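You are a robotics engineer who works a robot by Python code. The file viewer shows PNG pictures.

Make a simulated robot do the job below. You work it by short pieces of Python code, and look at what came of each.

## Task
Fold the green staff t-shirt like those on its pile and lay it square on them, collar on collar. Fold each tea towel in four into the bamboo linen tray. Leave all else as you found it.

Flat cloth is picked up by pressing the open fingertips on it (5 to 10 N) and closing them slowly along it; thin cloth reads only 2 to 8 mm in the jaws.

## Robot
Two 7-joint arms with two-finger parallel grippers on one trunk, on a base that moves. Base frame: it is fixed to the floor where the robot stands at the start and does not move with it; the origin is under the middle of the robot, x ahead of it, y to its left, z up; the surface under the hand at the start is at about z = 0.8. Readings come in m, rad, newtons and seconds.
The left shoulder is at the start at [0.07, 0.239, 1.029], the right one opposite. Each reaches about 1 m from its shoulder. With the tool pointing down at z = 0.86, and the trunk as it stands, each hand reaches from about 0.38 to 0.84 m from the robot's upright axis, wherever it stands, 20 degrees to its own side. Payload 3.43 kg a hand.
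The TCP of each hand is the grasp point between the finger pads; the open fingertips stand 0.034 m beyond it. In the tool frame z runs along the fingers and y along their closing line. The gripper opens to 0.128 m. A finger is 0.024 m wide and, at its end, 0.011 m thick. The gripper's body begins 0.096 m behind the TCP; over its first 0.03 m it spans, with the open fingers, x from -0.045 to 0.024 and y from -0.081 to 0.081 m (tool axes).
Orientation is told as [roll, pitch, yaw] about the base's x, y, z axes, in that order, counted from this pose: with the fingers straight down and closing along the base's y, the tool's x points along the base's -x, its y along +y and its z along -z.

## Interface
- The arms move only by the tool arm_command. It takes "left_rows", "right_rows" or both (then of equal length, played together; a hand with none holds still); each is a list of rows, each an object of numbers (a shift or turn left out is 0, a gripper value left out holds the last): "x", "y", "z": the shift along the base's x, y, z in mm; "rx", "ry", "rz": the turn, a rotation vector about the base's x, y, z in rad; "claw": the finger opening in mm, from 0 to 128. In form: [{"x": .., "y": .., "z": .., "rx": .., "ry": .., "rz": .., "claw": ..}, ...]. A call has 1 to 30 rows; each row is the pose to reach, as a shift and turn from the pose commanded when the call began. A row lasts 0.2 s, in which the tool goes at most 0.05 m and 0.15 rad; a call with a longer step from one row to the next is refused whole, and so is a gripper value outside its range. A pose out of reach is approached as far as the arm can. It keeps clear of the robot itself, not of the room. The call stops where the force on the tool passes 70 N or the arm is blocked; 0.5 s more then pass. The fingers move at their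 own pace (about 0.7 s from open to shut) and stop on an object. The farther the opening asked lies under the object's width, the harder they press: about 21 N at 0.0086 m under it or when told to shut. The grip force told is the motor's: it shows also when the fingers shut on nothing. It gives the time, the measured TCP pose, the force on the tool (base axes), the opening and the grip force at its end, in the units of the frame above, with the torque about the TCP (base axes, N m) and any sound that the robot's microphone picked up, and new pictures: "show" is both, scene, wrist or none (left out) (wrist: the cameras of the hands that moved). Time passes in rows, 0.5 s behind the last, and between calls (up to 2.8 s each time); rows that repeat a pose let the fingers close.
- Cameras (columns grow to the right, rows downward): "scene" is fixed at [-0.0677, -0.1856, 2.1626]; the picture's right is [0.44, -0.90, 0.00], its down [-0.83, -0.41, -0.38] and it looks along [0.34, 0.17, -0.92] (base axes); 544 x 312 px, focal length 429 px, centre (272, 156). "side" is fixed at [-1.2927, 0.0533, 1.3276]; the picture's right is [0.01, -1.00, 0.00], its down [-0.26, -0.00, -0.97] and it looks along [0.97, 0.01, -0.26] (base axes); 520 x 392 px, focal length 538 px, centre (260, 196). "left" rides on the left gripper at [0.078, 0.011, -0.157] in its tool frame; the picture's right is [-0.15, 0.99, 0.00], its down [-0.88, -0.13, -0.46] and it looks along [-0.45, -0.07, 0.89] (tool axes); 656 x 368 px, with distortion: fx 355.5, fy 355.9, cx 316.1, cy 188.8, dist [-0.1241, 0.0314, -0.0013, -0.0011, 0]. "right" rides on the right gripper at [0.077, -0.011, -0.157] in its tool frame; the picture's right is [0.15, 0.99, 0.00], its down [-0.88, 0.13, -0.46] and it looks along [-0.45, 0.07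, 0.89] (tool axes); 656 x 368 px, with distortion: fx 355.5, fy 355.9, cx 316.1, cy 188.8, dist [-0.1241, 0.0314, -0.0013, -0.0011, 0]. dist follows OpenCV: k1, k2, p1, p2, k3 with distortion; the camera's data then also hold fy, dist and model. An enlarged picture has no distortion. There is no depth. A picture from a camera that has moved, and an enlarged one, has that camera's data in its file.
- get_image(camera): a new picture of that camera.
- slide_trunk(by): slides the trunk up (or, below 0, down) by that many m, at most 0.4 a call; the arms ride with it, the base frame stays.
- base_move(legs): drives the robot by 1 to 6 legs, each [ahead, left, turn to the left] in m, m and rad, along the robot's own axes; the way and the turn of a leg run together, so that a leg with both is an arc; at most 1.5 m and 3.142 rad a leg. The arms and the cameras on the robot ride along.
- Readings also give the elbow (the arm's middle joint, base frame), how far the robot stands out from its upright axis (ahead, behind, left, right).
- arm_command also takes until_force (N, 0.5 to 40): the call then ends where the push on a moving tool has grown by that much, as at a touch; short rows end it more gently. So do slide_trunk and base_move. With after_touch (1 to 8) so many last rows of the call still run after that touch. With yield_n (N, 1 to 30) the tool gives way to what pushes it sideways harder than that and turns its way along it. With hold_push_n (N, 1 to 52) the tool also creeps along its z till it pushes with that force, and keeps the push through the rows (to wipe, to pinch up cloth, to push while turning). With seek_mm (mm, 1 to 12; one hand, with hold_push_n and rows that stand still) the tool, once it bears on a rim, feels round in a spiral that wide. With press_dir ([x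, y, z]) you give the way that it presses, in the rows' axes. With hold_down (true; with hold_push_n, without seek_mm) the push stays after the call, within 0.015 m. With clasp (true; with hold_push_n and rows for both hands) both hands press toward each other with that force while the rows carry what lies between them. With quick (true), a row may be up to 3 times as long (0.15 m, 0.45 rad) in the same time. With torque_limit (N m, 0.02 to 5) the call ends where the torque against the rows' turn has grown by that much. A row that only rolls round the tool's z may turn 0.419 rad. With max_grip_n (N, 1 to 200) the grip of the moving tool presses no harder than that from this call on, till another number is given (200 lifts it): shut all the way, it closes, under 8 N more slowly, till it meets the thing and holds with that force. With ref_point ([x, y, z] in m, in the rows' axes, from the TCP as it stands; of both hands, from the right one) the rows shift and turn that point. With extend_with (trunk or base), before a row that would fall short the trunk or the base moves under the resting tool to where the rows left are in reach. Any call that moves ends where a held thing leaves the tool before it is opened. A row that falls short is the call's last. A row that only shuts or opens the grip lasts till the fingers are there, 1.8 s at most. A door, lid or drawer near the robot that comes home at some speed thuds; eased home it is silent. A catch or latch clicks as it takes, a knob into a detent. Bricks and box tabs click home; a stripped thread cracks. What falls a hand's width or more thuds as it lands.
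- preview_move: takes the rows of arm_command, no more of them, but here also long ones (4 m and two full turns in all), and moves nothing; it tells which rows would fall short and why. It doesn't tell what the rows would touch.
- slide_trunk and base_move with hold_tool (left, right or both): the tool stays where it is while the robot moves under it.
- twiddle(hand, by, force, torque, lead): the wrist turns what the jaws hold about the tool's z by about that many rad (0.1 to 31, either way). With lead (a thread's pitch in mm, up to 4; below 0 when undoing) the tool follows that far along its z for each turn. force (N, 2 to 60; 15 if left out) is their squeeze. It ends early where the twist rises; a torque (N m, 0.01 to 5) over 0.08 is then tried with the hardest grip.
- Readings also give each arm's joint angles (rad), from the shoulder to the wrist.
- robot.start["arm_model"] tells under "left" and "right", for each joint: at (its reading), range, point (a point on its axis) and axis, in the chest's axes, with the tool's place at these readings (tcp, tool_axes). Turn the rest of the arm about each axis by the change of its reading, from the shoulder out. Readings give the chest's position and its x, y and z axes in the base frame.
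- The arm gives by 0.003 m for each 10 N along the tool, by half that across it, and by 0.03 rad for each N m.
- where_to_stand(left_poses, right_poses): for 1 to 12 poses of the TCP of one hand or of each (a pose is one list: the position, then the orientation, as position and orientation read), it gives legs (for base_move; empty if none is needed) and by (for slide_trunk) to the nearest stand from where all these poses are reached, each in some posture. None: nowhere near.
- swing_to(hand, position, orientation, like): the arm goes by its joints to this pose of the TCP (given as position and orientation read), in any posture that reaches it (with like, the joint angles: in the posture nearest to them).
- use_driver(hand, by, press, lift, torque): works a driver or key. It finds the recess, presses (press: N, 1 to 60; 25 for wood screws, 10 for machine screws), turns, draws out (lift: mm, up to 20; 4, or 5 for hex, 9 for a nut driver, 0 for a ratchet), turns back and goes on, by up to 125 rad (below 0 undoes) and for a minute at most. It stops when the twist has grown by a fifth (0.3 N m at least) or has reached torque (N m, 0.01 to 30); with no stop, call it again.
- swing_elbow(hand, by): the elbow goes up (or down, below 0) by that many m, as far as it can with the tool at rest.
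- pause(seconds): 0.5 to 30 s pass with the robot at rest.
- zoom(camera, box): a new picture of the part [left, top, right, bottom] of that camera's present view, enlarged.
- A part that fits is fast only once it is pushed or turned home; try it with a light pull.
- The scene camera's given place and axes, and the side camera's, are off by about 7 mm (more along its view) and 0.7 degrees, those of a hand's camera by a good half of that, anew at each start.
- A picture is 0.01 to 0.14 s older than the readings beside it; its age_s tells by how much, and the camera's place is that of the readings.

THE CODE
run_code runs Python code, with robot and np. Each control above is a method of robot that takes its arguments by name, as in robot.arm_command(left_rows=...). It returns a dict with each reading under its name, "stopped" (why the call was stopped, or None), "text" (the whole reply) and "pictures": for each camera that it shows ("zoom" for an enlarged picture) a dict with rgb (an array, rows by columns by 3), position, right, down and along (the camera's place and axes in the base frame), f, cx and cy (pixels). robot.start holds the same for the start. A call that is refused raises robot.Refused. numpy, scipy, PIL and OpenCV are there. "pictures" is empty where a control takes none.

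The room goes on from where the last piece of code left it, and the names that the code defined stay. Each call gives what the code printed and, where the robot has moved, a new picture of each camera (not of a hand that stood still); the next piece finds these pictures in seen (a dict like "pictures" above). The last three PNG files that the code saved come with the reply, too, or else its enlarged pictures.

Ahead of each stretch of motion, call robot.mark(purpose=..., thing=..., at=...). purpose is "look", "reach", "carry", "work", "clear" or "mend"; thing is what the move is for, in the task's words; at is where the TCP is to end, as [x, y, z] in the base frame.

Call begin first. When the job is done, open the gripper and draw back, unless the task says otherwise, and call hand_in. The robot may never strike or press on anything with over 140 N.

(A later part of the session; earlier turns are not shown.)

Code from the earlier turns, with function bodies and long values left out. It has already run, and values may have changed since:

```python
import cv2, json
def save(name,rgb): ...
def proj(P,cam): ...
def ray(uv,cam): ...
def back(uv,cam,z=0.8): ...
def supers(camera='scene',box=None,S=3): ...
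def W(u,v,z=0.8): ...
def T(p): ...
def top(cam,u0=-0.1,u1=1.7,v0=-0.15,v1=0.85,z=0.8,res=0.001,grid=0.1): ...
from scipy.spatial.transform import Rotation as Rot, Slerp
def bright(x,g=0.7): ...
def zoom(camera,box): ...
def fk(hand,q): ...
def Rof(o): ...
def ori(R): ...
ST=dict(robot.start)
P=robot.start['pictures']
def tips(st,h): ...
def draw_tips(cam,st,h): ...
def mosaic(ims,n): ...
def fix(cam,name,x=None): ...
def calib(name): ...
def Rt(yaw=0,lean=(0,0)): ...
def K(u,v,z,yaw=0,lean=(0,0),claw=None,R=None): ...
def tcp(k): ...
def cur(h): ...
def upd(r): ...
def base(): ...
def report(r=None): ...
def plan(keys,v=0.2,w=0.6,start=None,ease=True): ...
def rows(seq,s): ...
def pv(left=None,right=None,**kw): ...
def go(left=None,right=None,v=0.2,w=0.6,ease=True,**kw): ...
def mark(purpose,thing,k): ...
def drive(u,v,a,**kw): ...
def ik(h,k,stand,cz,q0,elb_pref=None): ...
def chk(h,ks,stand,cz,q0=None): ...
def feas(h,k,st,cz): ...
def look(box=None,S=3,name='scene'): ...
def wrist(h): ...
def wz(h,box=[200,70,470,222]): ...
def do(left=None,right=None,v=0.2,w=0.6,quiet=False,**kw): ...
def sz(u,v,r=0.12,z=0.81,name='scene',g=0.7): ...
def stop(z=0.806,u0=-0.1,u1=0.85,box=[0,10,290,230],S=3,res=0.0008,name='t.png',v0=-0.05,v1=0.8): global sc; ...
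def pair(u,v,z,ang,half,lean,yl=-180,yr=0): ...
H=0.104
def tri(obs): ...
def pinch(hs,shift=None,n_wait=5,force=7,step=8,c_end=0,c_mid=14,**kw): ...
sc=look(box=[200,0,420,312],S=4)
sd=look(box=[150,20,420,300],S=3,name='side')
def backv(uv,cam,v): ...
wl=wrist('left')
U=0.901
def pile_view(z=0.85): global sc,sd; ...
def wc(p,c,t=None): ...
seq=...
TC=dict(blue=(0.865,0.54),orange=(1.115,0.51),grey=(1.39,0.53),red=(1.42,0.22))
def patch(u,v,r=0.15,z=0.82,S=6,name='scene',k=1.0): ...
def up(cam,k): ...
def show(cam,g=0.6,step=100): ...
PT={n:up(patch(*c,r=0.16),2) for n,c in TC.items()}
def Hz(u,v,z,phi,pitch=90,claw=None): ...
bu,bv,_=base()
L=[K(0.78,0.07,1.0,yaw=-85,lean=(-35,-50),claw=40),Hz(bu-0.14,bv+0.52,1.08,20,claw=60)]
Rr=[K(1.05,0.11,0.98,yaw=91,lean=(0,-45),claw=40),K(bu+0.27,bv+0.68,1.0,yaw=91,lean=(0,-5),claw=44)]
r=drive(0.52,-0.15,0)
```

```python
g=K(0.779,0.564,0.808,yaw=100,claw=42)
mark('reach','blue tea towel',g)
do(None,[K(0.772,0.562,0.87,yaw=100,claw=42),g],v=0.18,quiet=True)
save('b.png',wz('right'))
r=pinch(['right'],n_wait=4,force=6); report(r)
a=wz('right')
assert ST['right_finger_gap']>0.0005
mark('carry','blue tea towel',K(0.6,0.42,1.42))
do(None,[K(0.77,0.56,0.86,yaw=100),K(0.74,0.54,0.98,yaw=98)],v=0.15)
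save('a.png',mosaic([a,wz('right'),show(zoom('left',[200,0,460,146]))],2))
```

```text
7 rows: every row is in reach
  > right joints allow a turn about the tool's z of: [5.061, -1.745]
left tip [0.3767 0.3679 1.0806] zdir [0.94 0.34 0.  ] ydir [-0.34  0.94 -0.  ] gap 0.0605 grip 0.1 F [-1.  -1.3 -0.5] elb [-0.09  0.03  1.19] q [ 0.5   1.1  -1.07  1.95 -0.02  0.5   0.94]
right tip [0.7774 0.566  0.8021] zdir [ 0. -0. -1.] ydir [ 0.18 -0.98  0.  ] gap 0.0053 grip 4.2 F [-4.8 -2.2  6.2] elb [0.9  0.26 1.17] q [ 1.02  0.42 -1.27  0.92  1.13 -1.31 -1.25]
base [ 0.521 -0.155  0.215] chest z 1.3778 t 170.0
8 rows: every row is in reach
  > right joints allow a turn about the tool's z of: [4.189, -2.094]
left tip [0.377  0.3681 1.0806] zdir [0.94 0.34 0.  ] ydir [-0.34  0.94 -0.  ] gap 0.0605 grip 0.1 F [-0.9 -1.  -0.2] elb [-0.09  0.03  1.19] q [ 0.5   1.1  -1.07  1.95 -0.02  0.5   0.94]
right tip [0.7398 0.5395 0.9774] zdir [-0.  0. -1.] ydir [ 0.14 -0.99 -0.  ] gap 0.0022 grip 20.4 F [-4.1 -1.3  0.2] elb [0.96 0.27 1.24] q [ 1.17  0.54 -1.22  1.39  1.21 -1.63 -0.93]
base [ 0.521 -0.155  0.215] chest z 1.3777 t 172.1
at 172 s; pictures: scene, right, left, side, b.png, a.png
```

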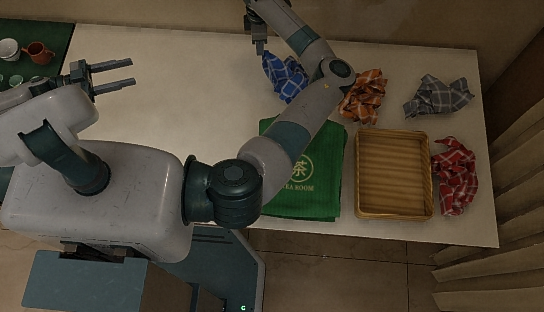

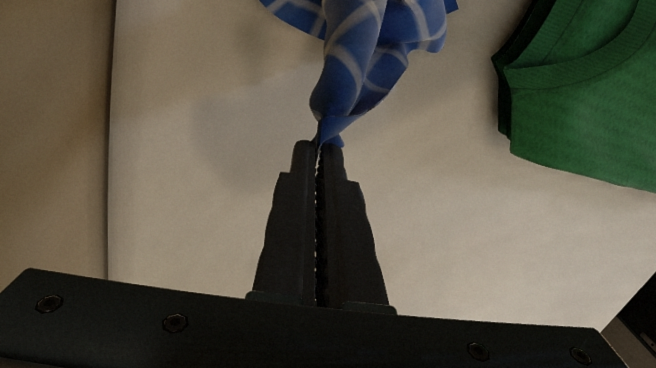

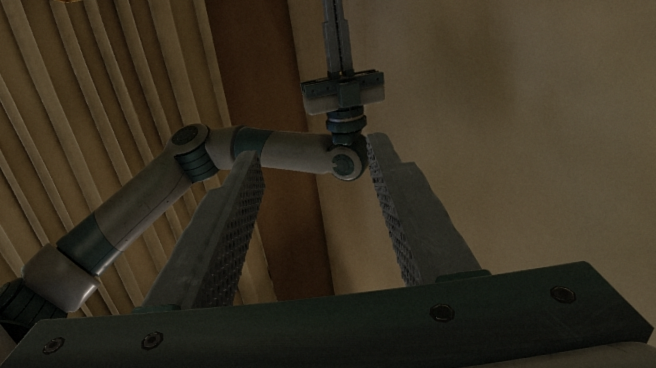

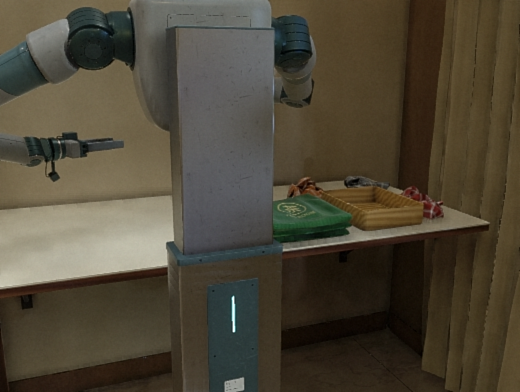

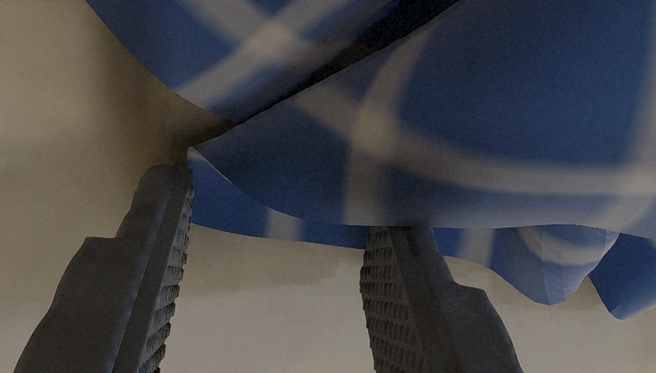

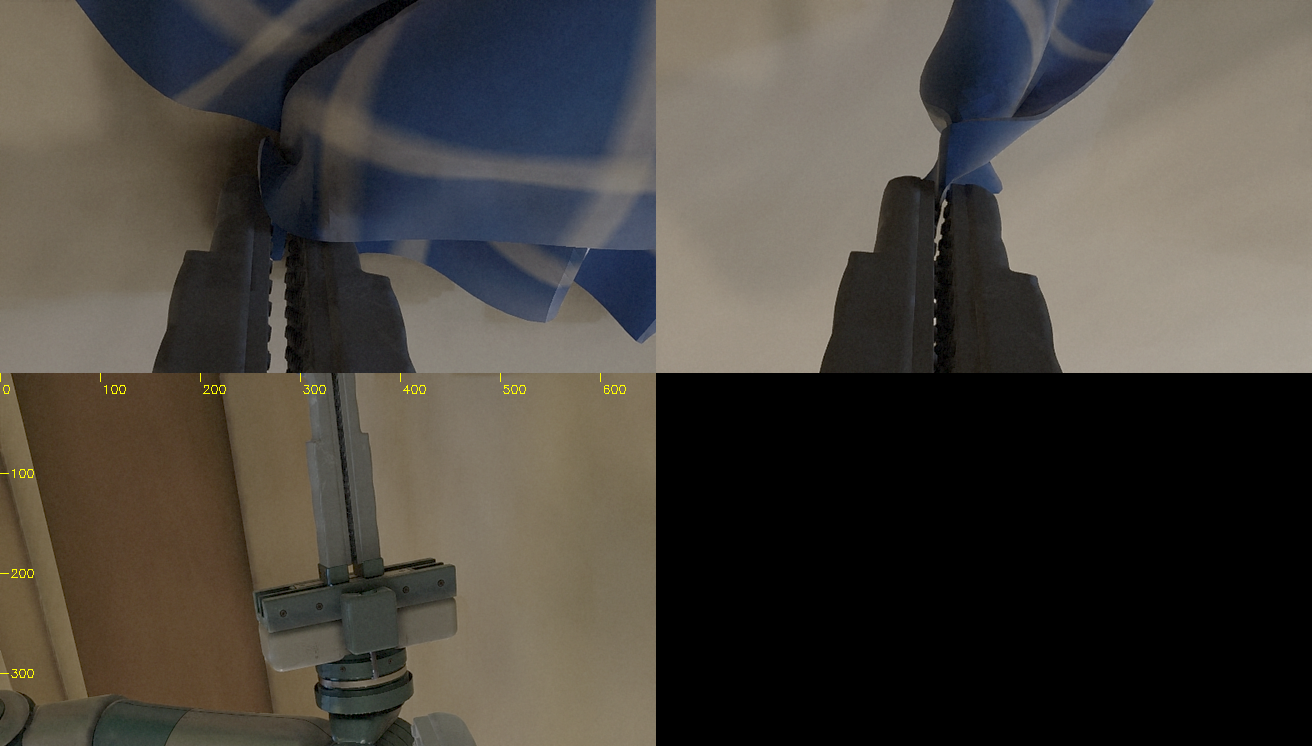

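```python
Rr=[K(0.70,0.53,1.12,yaw=95),K(0.65,0.49,1.30,yaw=92,lean=(0,-8)),K(0.61,0.43,1.43,yaw=90,lean=(0,-15))]
do(None,Rr,v=0.2,quiet=True)
r=drive(0.42,-0.30,0); report(r)
def flip(cam):
    c=dict(cam); c['rgb']=np.ascontiguousarray(cam['rgb'][::-1,::-1]); H_,W_=c['rgb'].shape[:2]
    c['right']=-cam['right']; c['down']=-cam['down']; c['cx']=W_-cam['cx']; c['cy']=H_-cam['cy']
    if 'dist' in c: d=np.array(c['dist']); d[2:4]*=-1; c['dist']=d
    return c
def wsup(h,box=[0,0,656,368],S=2):
    """sharper hand picture, undistorted, from tiles"""
    b=wrist(h); l,t,r_,b_=box; cam={k:b[k] for k in('position','right','down','along')}
    cam['f']=b['f']*S; cam['cx']=(b['cx']-l)*S; cam['cy']=(b['cy']-t)*S
    out=np.zeros((int((b_-t)*S),int((r_-l)*S),3),np.uint8); tw,th=int(656/S),int(368/S)
    for y0 in range(t,b_,int(th*0.85)):
        for x0 in range(l,r_,int(tw*0.85)):
            x1=min(x0,656-tw); y1=min(y0,368-th); Z=zoom(h,[x1,y1,x1+tw,y1+th])
            Kz=np.array([[Z['f'],0,Z['cx']-.5],[0,Z.get('fy',Z['f']),Z['cy']-.5],[0,0,1]]); Kc=np.array([[cam['f'],0,cam['cx']-.5],[0,cam['f'],cam['cy']-.5],[0,0,1]])
            Hm=Kc@np.array([cam['right'],cam['down'],cam['along']])@np.linalg.inv(np.array([Z['right'],Z['down'],Z['along']]))@np.linalg.inv(Kz)
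            w=cv2.warpPerspective(np.ascontiguousarray(Z['rgb']),Hm,(out.shape[1],out.shape[0])); m=cv2.warpPerspective(np.full(Z['rgb'].shape[:2],255,np.uint8),Hm,(out.shape[1],out.shape[0]))==255
            out[m]=w[m]
            if x1==656-tw: break
        if y1==368-th: break
    cam['rgb']=out; return cam
def around(p0,p1,name,pad=0.13,S=4):
    c=proj([p0,p1],fix(P[name],name)); d=np.linalg.norm((p0+p1)/2-P[name]['position']); w=pad/d*P[name]['f']; H_,W_=P[name]['rgb'].shape[:2]
    box=[int(np.clip(c[:,0].min()-w,0,W_-20)),int(np.clip(c[:,1].min()-w,0,H_-20)),int(np.clip(c[:,0].max()+w,20,W_)),int(np.clip(c[:,1].max()+w,20,H_))]
    return look(box=box,S=S,name=name)
def hang_view(h='right',o='left'):
    global sc,sd,wl
    a=cur(h)['p']; b=a.copy(); b[2]=0.85
    sc=around(a,b,'scene',S=5); sd=around(a,b,'side',S=3,pad=0.12); wl=flip(wsup(o,[130,0,530,368],S=2))
    ims=[show(wl),show(sd),show(sc)]; Hh=max(i.shape[0] for i in ims)
    im=np.hstack([np.pad(i,((0,Hh-i.shape[0]),(0,4),(0,0))) for i in ims])
    if im.shape[1]>2000: save('b.png',ims[2]); im=im[:,:ims[0].shape[1]+ims[1].shape[1]+8]
    save('a.png',im)
hang_view()
```

```text
14 rows: every row is in reach
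left tip [0.2781 0.2243 1.0801] zdir [0.94 0.34 0.  ] ydir [-0.34  0.94 -0.  ] gap 0.0605 grip 0.1 F [-1.2 -1.8 -0.4] elb [-0.19 -0.11  1.19] q [ 0.5   1.1  -1.07  1.95 -0.02  0.5   0.94]
right tip [0.5128 0.2843 1.4293] zdir [ 0.    0.26 -0.97] ydir [-0.   -0.97 -0.26] gap 0.0022 grip 20.8 F [-3.7 -1.7 -0.3] elb [0.82 0.1  1.6 ] q [ 2.14  0.46 -1.49  1.7   1.87 -1.75 -0.29]
base [ 0.419 -0.301 -0.186] chest z 1.3783 t 178.8
at 184 s; pictures: scene, right, left, side, a.png
```

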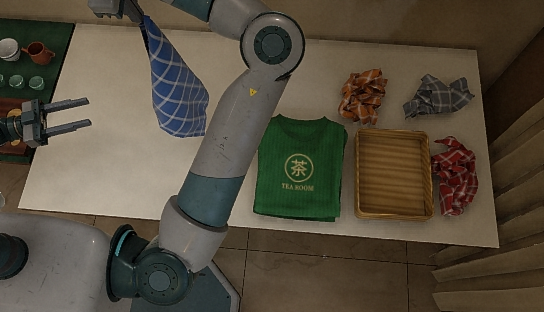

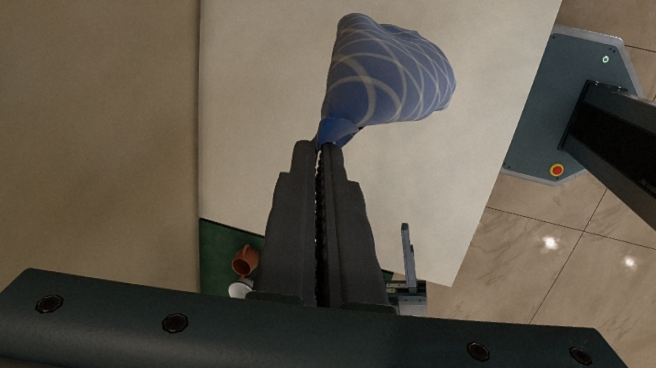

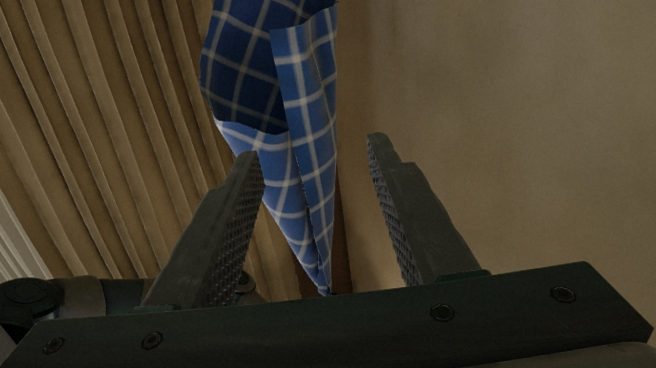

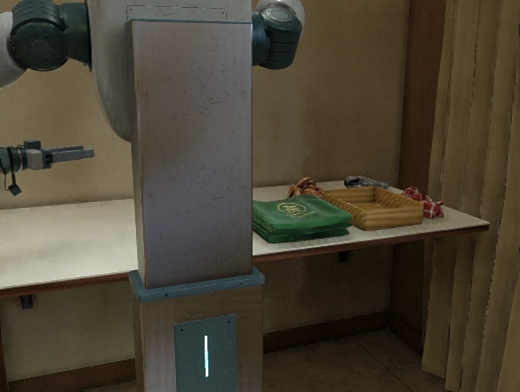

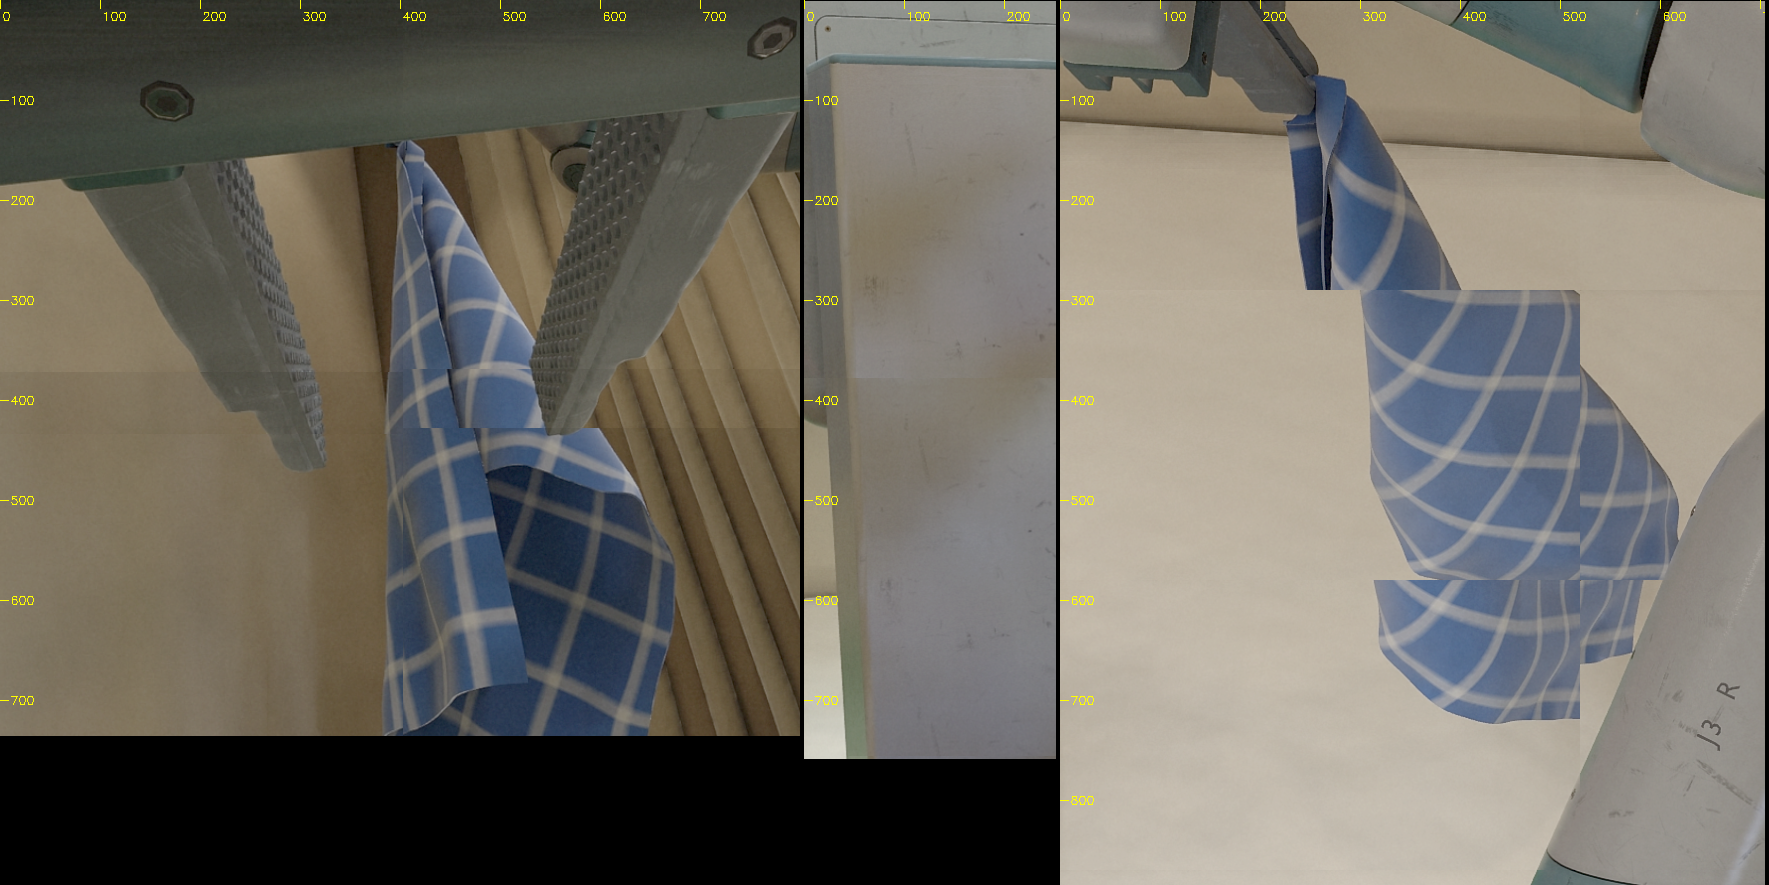

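```python
hang_view(); r=robot.get_image(camera='left'); print(r['text'][:200])
```

```text
taken
at 186 s; pictures: a.png
```

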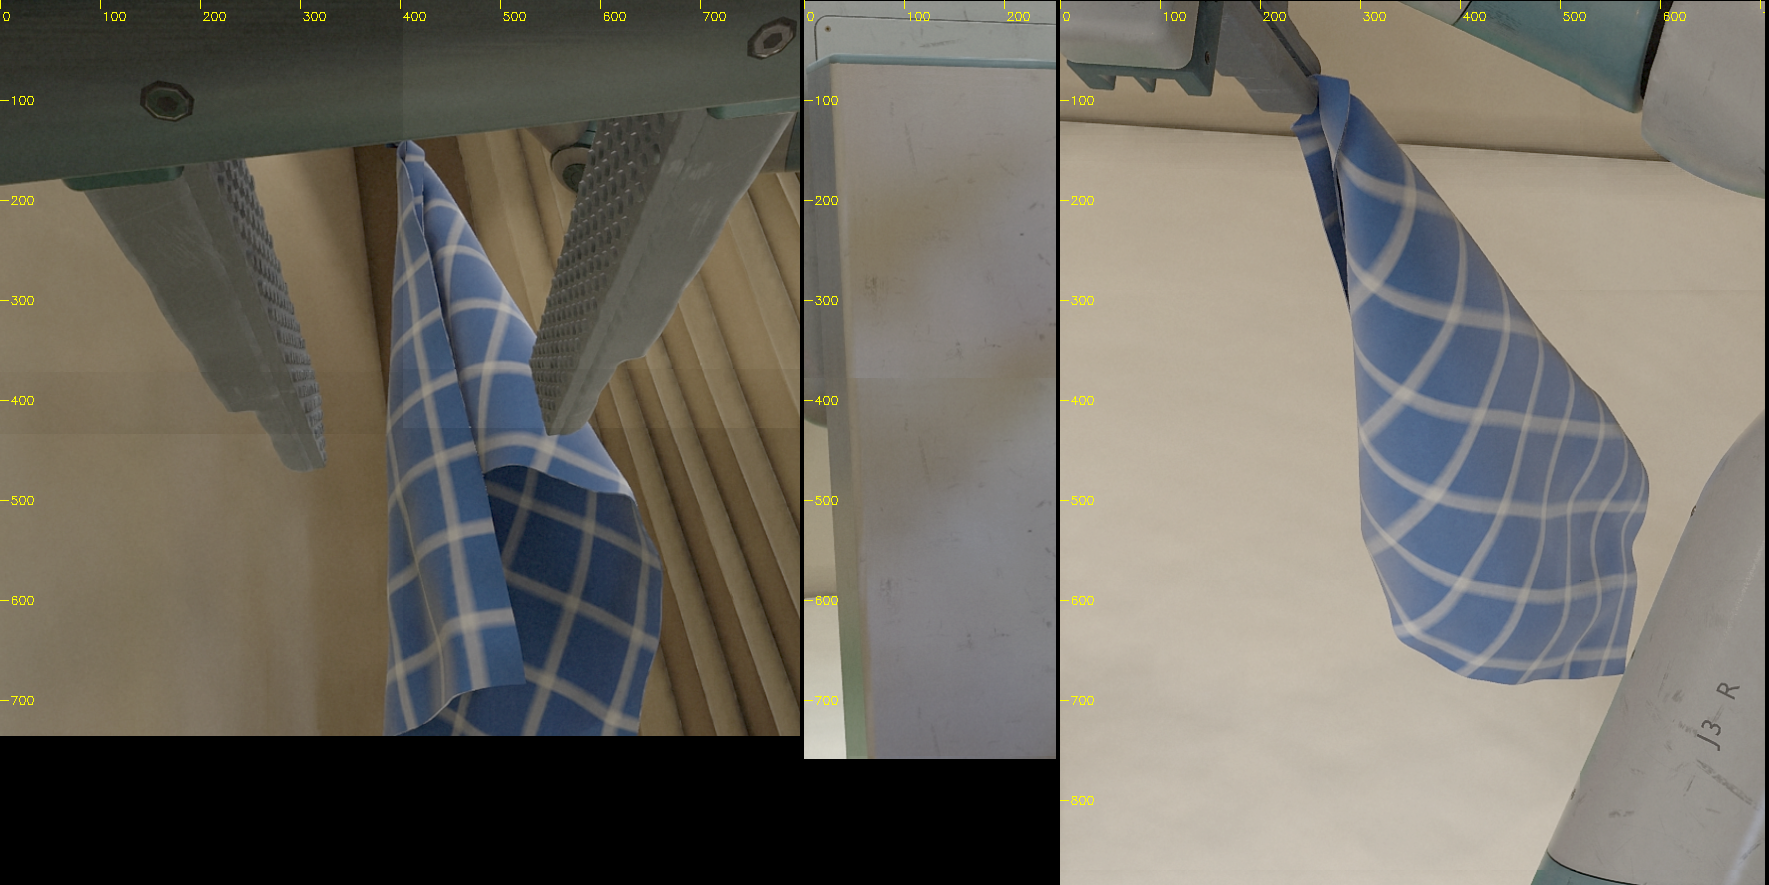

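```python
def near_axis(uv,cam,p0):
    d=ray(uv,cam); c=cam['position']; t=((p0[:2]-c[:2])@d[:2])/(d[:2]@d[:2]); return c+t*d
A0=cur('right')['p']
for n,uv in dict(D=(527,682),B=(485,472),A=(408,145),s1=(495,520),s2=(512,612)).items(): p=near_axis(uv,wl,A0); print(n,T(p).round(3),np.linalg.norm(p-A0).round(3))
Rr=[K(0.43,0.30,1.45,yaw=60,lean=(0,-15)),K(0.34,0.31,1.47,yaw=30,lean=(0,-15))]
L=[Hz(0.22,0.19,1.06,35,claw=50),Hz(0.19,0.165,1.04,48,claw=44)]
mark('reach','blue tea towel',L[-1])
do(L,Rr,v=0.12,w=0.45)
hang_view(); hang_view()
```

```text
D [0.518 0.26  1.014] 0.416
B [0.518 0.261 1.136] 0.294
A [0.515 0.274 1.416] 0.018
s1 [0.518 0.261 1.105] 0.325
s2 [0.518 0.261 1.052] 0.379
13 rows: every row is in reach
  > left joints allow a turn about the tool's z of: [4.887, -3.491]
  > right joints allow a turn about the tool's z of: [2.793, -3.665]
left tip [0.1891 0.1639 1.0405] zdir [ 0.67  0.74 -0.  ] ydir [-0.74  0.67 -0.  ] gap 0.0445 grip 0.0 F [-1.9 -1.   0. ] elb [-0.17 -0.31  1.14] q [-0.45  0.98 -0.27  2.18  0.36  0.24  0.3 ]
right tip [0.3398 0.3093 1.4704] zdir [-0.    0.26 -0.97] ydir [-0.86 -0.49 -0.13] gap 0.0023 grip 21.2 F [-0.9 -1.2 -0.9] elb [0.64 0.11 1.64] q [ 2.23  0.04 -1.59  1.23  1.95 -1.7   0.68]
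base [ 0.419 -0.301 -0.186] chest z 1.3775 t 189.3
at 194 s; pictures: scene, right, left, side, a.png
```

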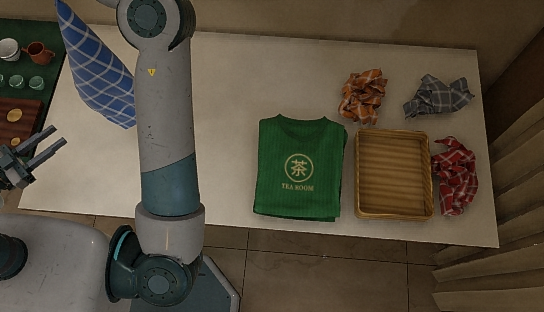

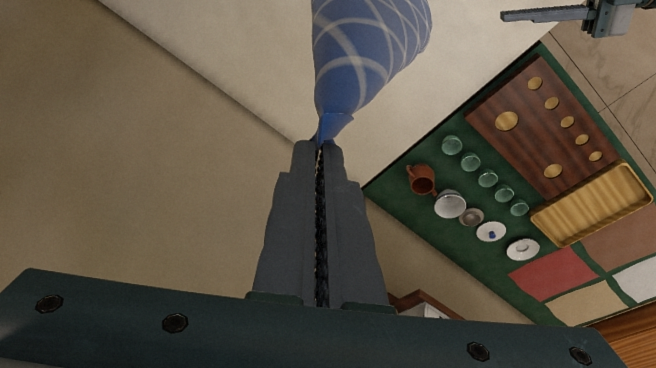

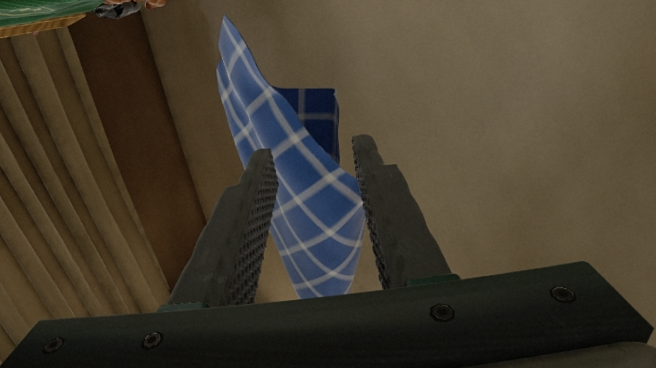

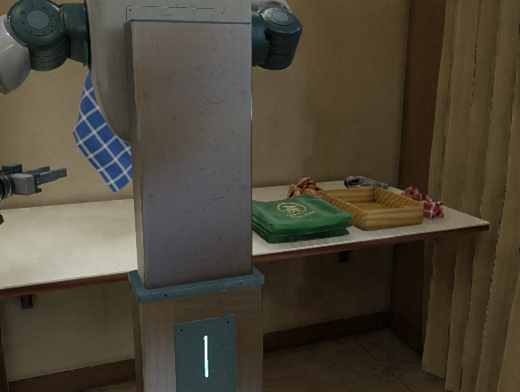

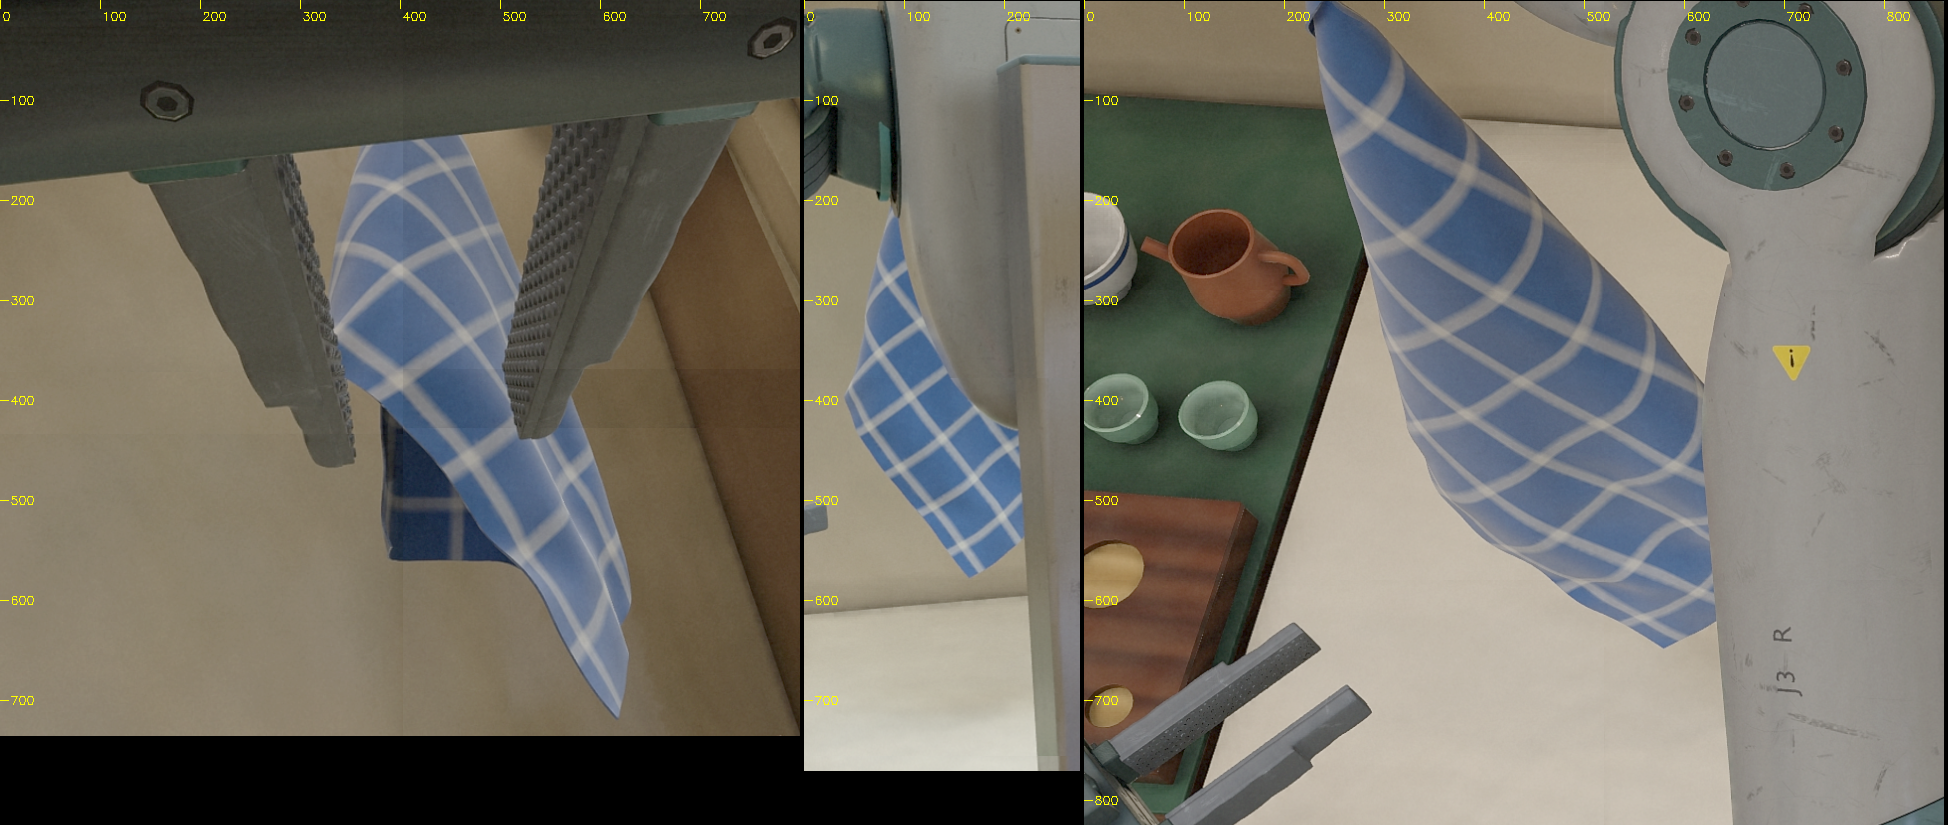

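```python
wl2=wl; A1=cur('right')['p']
def moved(cam,A0,A1,dyaw):
    R=Rot.from_euler('z',dyaw,degrees=True).as_matrix(); c=dict(cam)
    for k in('right','down','along'): c[k]=R@cam[k]
    c['position']=A1+R@(cam['position']-A0); return c
# the first view, rebuilt from the pose it was taken at
def camat(h,k,like):
    now=cur(h); R=k['R']@now['R'].T; c=dict(like)
    for a in('right','down','along'): c[a]=R@like[a]
    c['position']=k['p']+R@(like['position']-now['p']); return c
wl1=camat('left',Hz(0.2781,0.2243,1.0801,19.8),wl2)
c1=moved(wl1,A0,A1,-60)
for n,o in [('D',[((527,682),c1),((388,560),wl2)]),('Ds1',[((480,686),c1),((457,560),wl2)]),('C',[((618,717),wl2),((166,577),sd),((580,647),sc)]),('e1',[((450,478),wl2),((72,480),sd)]),('e2',[((512,565),wl2),((112,518),sd)]),('e0',[((385,403),wl2),((52,432),sd)])]:
    p,e=tri(o); print(n,T(p).round(3),np.linalg.norm(p-A1).round(3),e)
print(T(wl2['position']).round(3))
save('a.png',show(flip(zoom('left',[270,40,400,150]))))
```

```text
D [0.301 0.319 1.047] 0.425 [array([ 0. , 14.9]), array([ -2.3, -13.1])]
Ds1 [0.344 0.311 1.048] 0.423 [array([-0.1, 17.6]), array([ -3. , -15.9])]
C [0.343 0.231 0.953] 0.523 [array([-3.2, -2.5]), array([0.9, 0.9]), array([-0.1,  1. ])]
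e1 [0.263 0.23  1.053] 0.431 [array([-3.5, -4.4]), array([1.7, 2. ])]
e2 [0.296 0.232 1.016] 0.463 [array([0.1, 0.2]), array([ 0.1, -0.1])]
e0 [0.251 0.253 1.096] 0.389 [array([-5.2, -5.7]), array([2.9, 2.7])]
[0.053 0.029 0.963]
at 194 s; pictures: a.png
```

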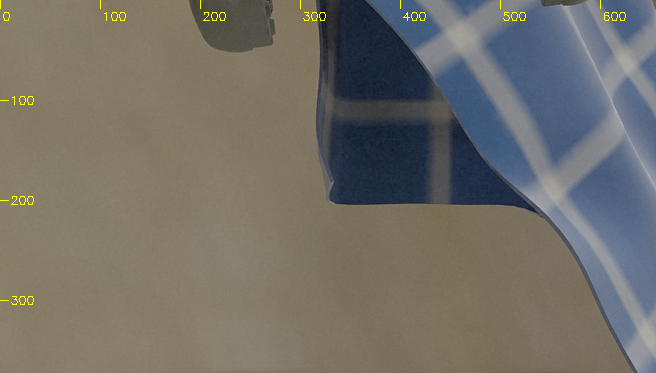

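```python
zc=flip(zoom('left',[270,40,400,150]))
def dirv(phi,pitch): a=np.radians(phi); p=np.radians(pitch); return np.array([np.cos(a)*np.sin(p),np.sin(a)*np.sin(p),-np.cos(p)])
D=np.array([0.30,0.319,1.05]); pre=D+[0,0,0.01]-0.055*dirv(40,110)
mark('reach','blue tea towel',Hz(*D,40,110))
do([Hz(*pre,40,110,claw=38)],None,v=0.12)
zc2=flip(zoom('left',[220,90,420,290])); save('a.png',mosaic([show(zc),show(zc2)],2))
```

```text
8 rows: every row is in reach
  > left joints allow a turn about the tool's z of: [4.538, -3.142]
left tip [0.2611 0.2861 1.0409] zdir [0.72 0.6  0.35] ydir [-0.64  0.77  0.  ] gap 0.0385 grip 0.1 F [-2.2 -2.1 -0.7] elb [-0.09 -0.16  1.05] q [ 0.14  0.74 -0.68  1.68  0.22  0.66  0.47]
right tip [0.3396 0.3095 1.4702] zdir [-0.    0.26 -0.97] ydir [-0.86 -0.49 -0.13] gap 0.0023 grip 21.1 F [-1.2 -1.  -0.6] elb [0.64 0.11 1.64] q [ 2.24  0.04 -1.59  1.23  1.95 -1.7   0.69]
base [ 0.419 -0.301 -0.186] chest z 1.3775 t 196.2
at 197 s; pictures: scene, left, side, a.png
```

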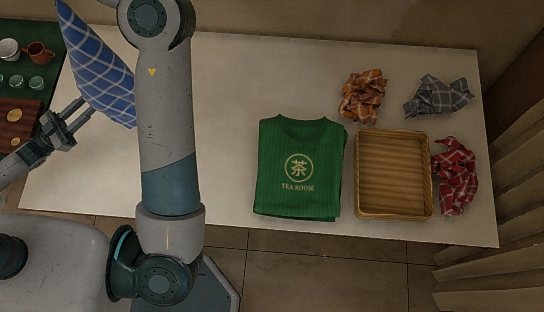

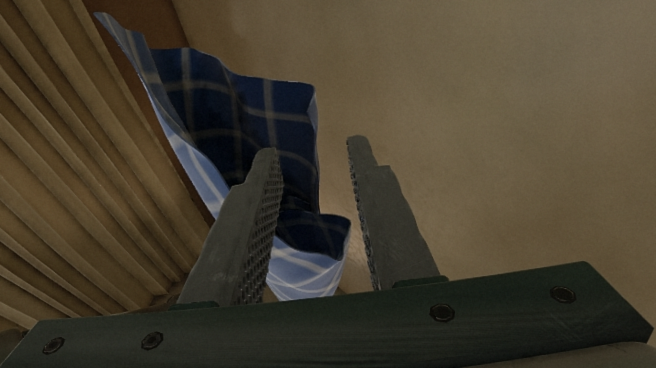

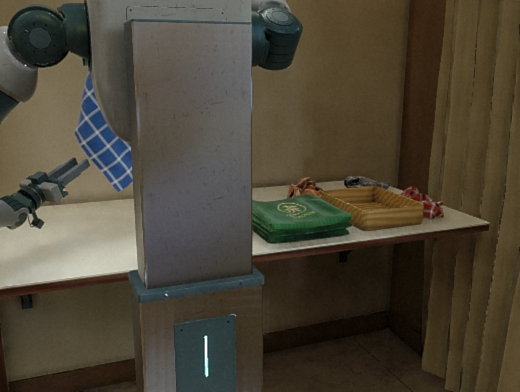

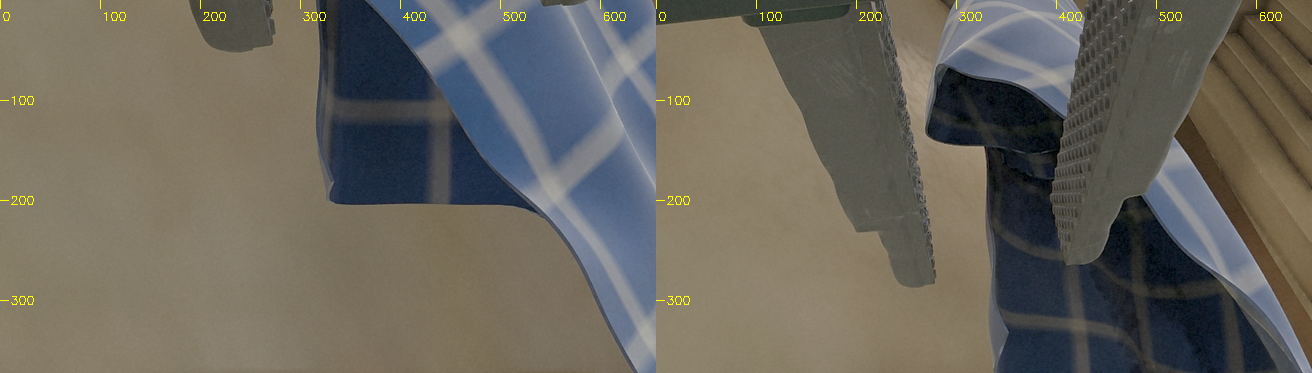

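```python
zc3=flip(zoom('left',[250,60,380,160]))
def px(p,cam): return tuple(np.round(proj(p,cam)[0]).astype(int))
p,e=tri([((333,183),zc),((352,332),zc2)]); print(T(p).round(3),np.linalg.norm(p-A1),e, px(p,zc3)); Dp=p
save('a.png',show(zc3))
```

```text
[0.305 0.317 1.046] 0.42630081749494164 [array([3.2, 1.2]), array([-2.7, -1.1])] (np.int64(352), np.int64(176))
at 197 s; pictures: a.png
```

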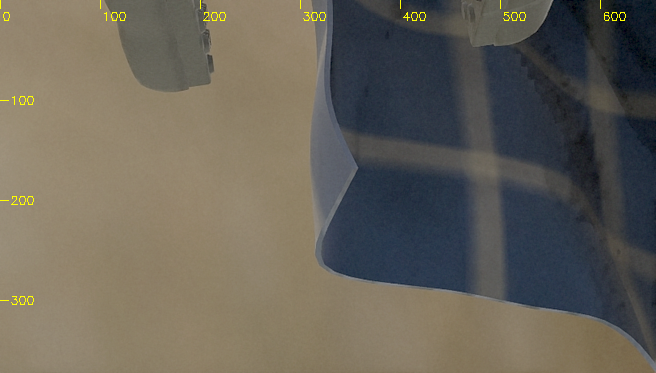

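```python
g=Hz(0.3195,0.333,1.063,43,110,claw=36)
mark('reach','blue tea towel',g)
do([g,g|{'c':0,'t':0.6},g|{'c':0,'t':0.2}],None,v=0.08)
save('a.png',show(flip(zoom('left',[220,60,420,200]))))
```

```text
10 rows: every row is in reach
  > left joints allow a turn about the tool's z of: [4.538, -3.316]
left tip [0.3194 0.3329 1.0627] zdir [0.69 0.64 0.34] ydir [-0.69  0.73  0.  ] gap 0.002 grip 21.0 F [-2.4 -1.7 -0.3] elb [-0.05 -0.13  1.03] q [ 0.22  0.6  -0.68  1.69  0.2   0.47  0.42]
right tip [0.3395 0.3092 1.4703] zdir [-0.    0.26 -0.97] ydir [-0.86 -0.49 -0.13] gap 0.0023 grip 20.8 F [-1.  -0.8 -0.9] elb [0.64 0.11 1.64] q [ 2.24  0.04 -1.59  1.23  1.95 -1.7   0.69]
base [ 0.419 -0.301 -0.186] chest z 1.3775 t 200.1
at 200 s; pictures: scene, left, side, a.png
```

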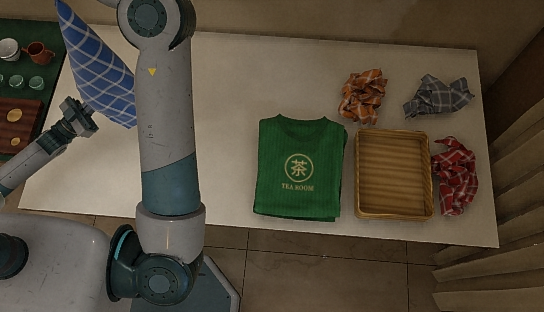

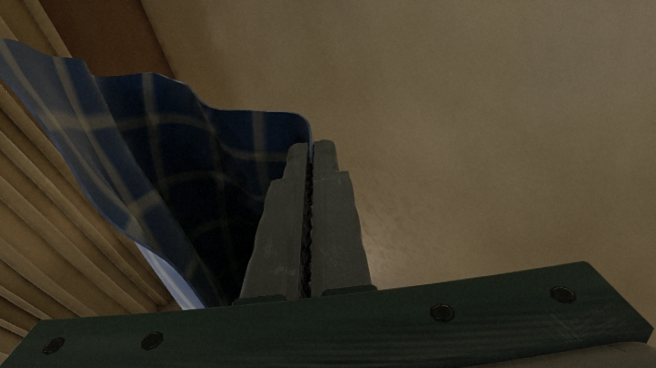

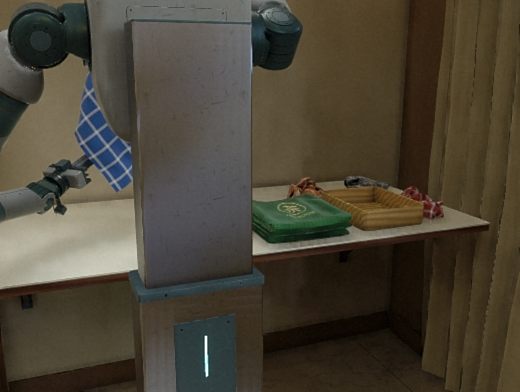

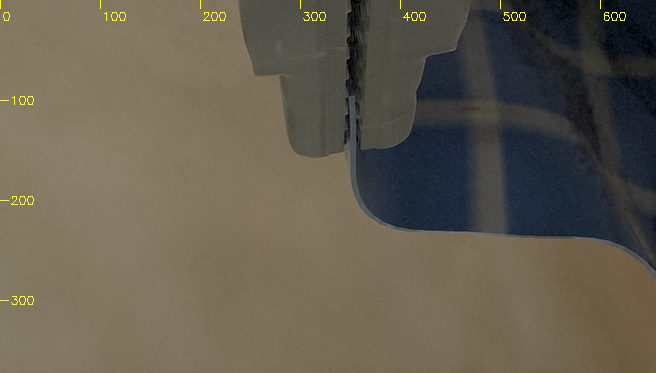

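```python
L=[Hz(0.27,0.315,1.075,32,90),Hz(0.22,0.28,1.11,15,55),Hz(0.20,0.24,1.15,0,22)]
Rr=[K(0.44,0.30,1.42,yaw=65,lean=(0,-12)),K(0.56,0.275,1.29,yaw=110,lean=(0,-6)),K(0.60,0.24,1.15,yaw=150)]
for a,b in zip(L,Rr): print(np.linalg.norm(a['p']-b['p']).round(3))
mark('work','blue tea towel',L[-1])
do(L,Rr,v=0.18,w=0.6)
def spread_view():
    global sc,sd
    a=cur('left')['p']; b=cur('right')['p']; c=b.copy(); c[2]=0.8
    sc=around(a,c,'scene',S=5,pad=0.14)
    save('a.png',show(sc)); save('b.png',mosaic([wz('left',[180,0,480,170]),wz('right',[180,0,480,170])],2))
spread_view()
```

```text
0.385
0.385
0.4
19 rows: every row is in reach
  > left joints allow a turn about the tool's z of: [5.411, -0.698]
  > right joints allow a turn about the tool's z of: [4.363, -1.571]
left tip [0.2012 0.2403 1.1508] zdir [ 0.38 -0.   -0.93] ydir [ 0.  1. -0.] gap 0.002 grip 20.9 F [ 2.9  0.7 -1.2] elb [-0.15  0.02  1.5 ] q [ 2.08  0.93 -2.18  2.01 -1.12  0.97  2.41]
right tip [0.5995 0.2394 1.1497] zdir [-0. -0. -1.] ydir [ 0.87 -0.5  -0.  ] gap 0.0023 grip 21.0 F [-9.9 -1.4  1.1] elb [0.92 0.11 1.42] q [ 1.68  0.71 -1.59  2.01  1.67 -1.58 -1.32]
base [ 0.419 -0.301 -0.186] chest z 1.3779 t 204.8
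at 207 s; pictures: scene, right, left, side, a.png, b.png
```

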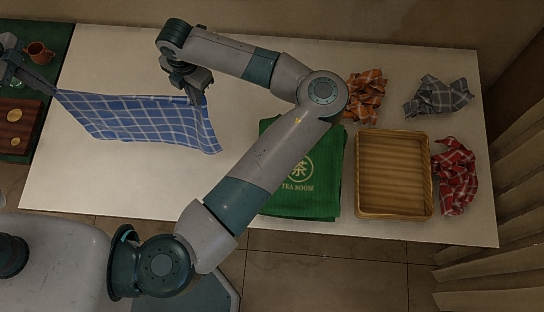

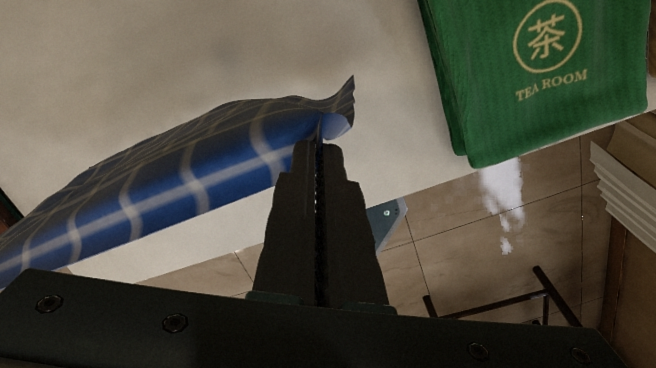

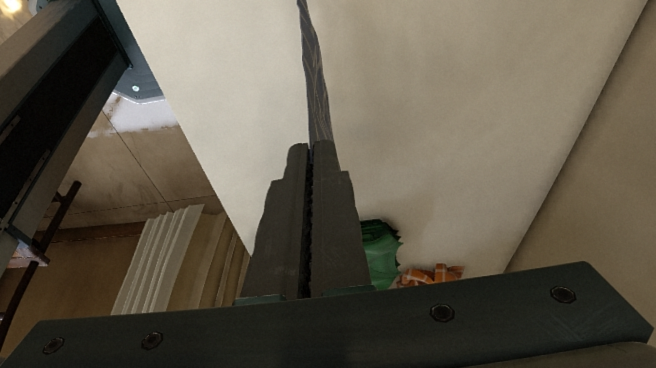

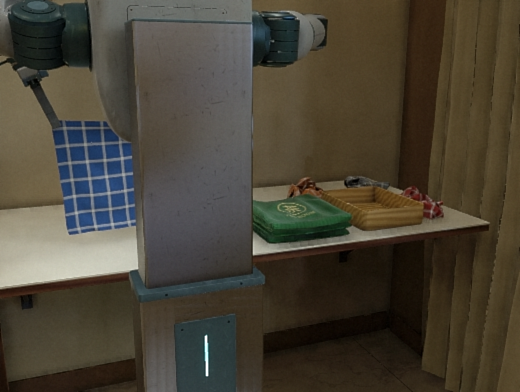

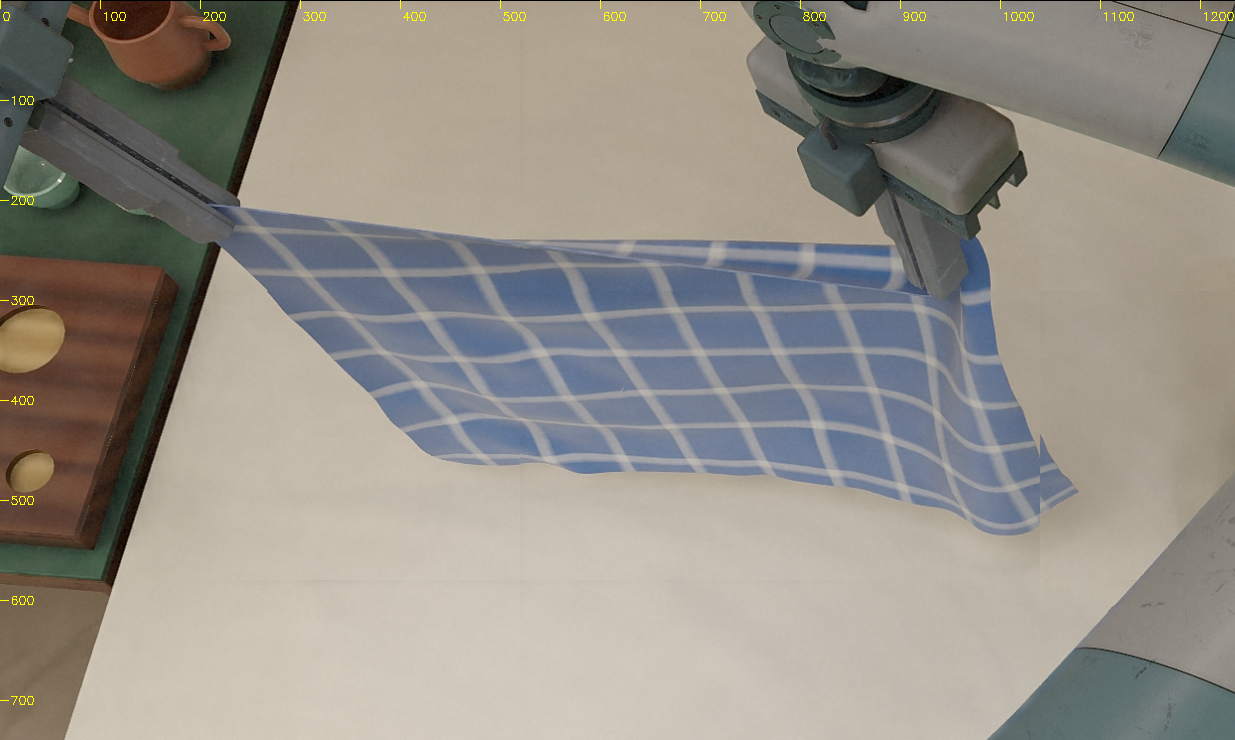

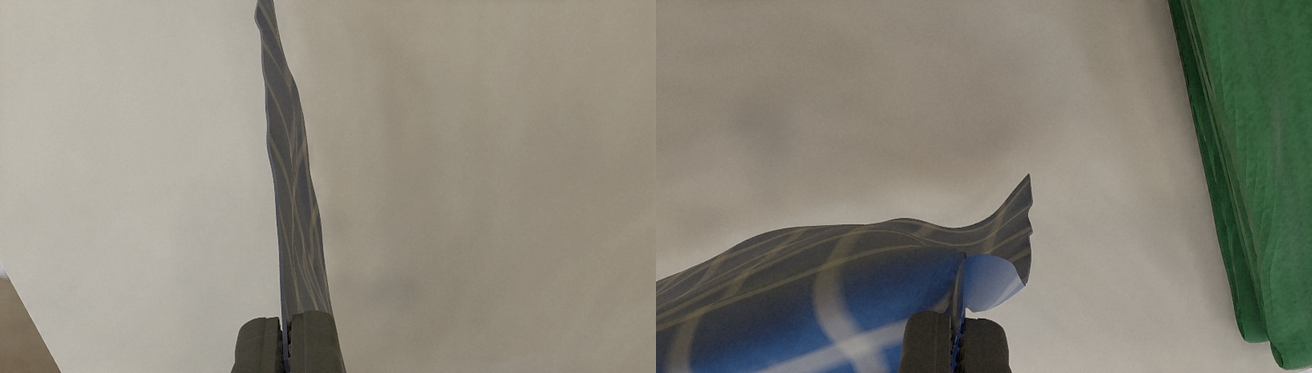

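```python
sd=look(box=[40,100,160,250],S=5,name='side'); save('a.png',show(sd))
sdn=fix(robot.get_image(camera='side')['pictures']['side'],'side')
print(T(backv((68.5,234),sdn,0.24)).round(3),T(backv((130,227),sdn,0.25)).round(3),T(backv((60,120),sdn,0.24)).round(3))
uL,uR=0.203,0.595
def KL(v,z,lv,lu=-20,u=None,**k): return K(uL if u is None else u,v,z,yaw=-90,lean=(lu,lv),**k)
L1=[KL(0.15,1.15,0),KL(0.135,1.135,0),KL(0.19,1.11,0),KL(0.29,1.03,0),KL(0.385,0.945,0)]
R1=[K(uR,v,z,yaw=y) for v,z,y in[(0.14,1.15,165),(0.12,1.135,172),(0.175,1.11,178),(0.275,1.03,180),(0.37,0.945,180)]]
L2=[KL(0.32,0.93,-15),KL(0.25,0.885,-35),KL(0.205,0.835,-50,-15),KL(0.192,0.815,-55,-15)]
R2=[K(uR,v,z,yaw=180) for v,z in[(0.305,0.93),(0.235,0.885),(0.19,0.835),(0.18,0.81)]]
pv(L1+L2,R1+R2)
```

```text
[0.206 0.24  0.838] [0.384 0.25  0.837] [0.21 0.24 1.17]
23 rows: every row is in reach
at 207 s; pictures: scene, side, a.png
```

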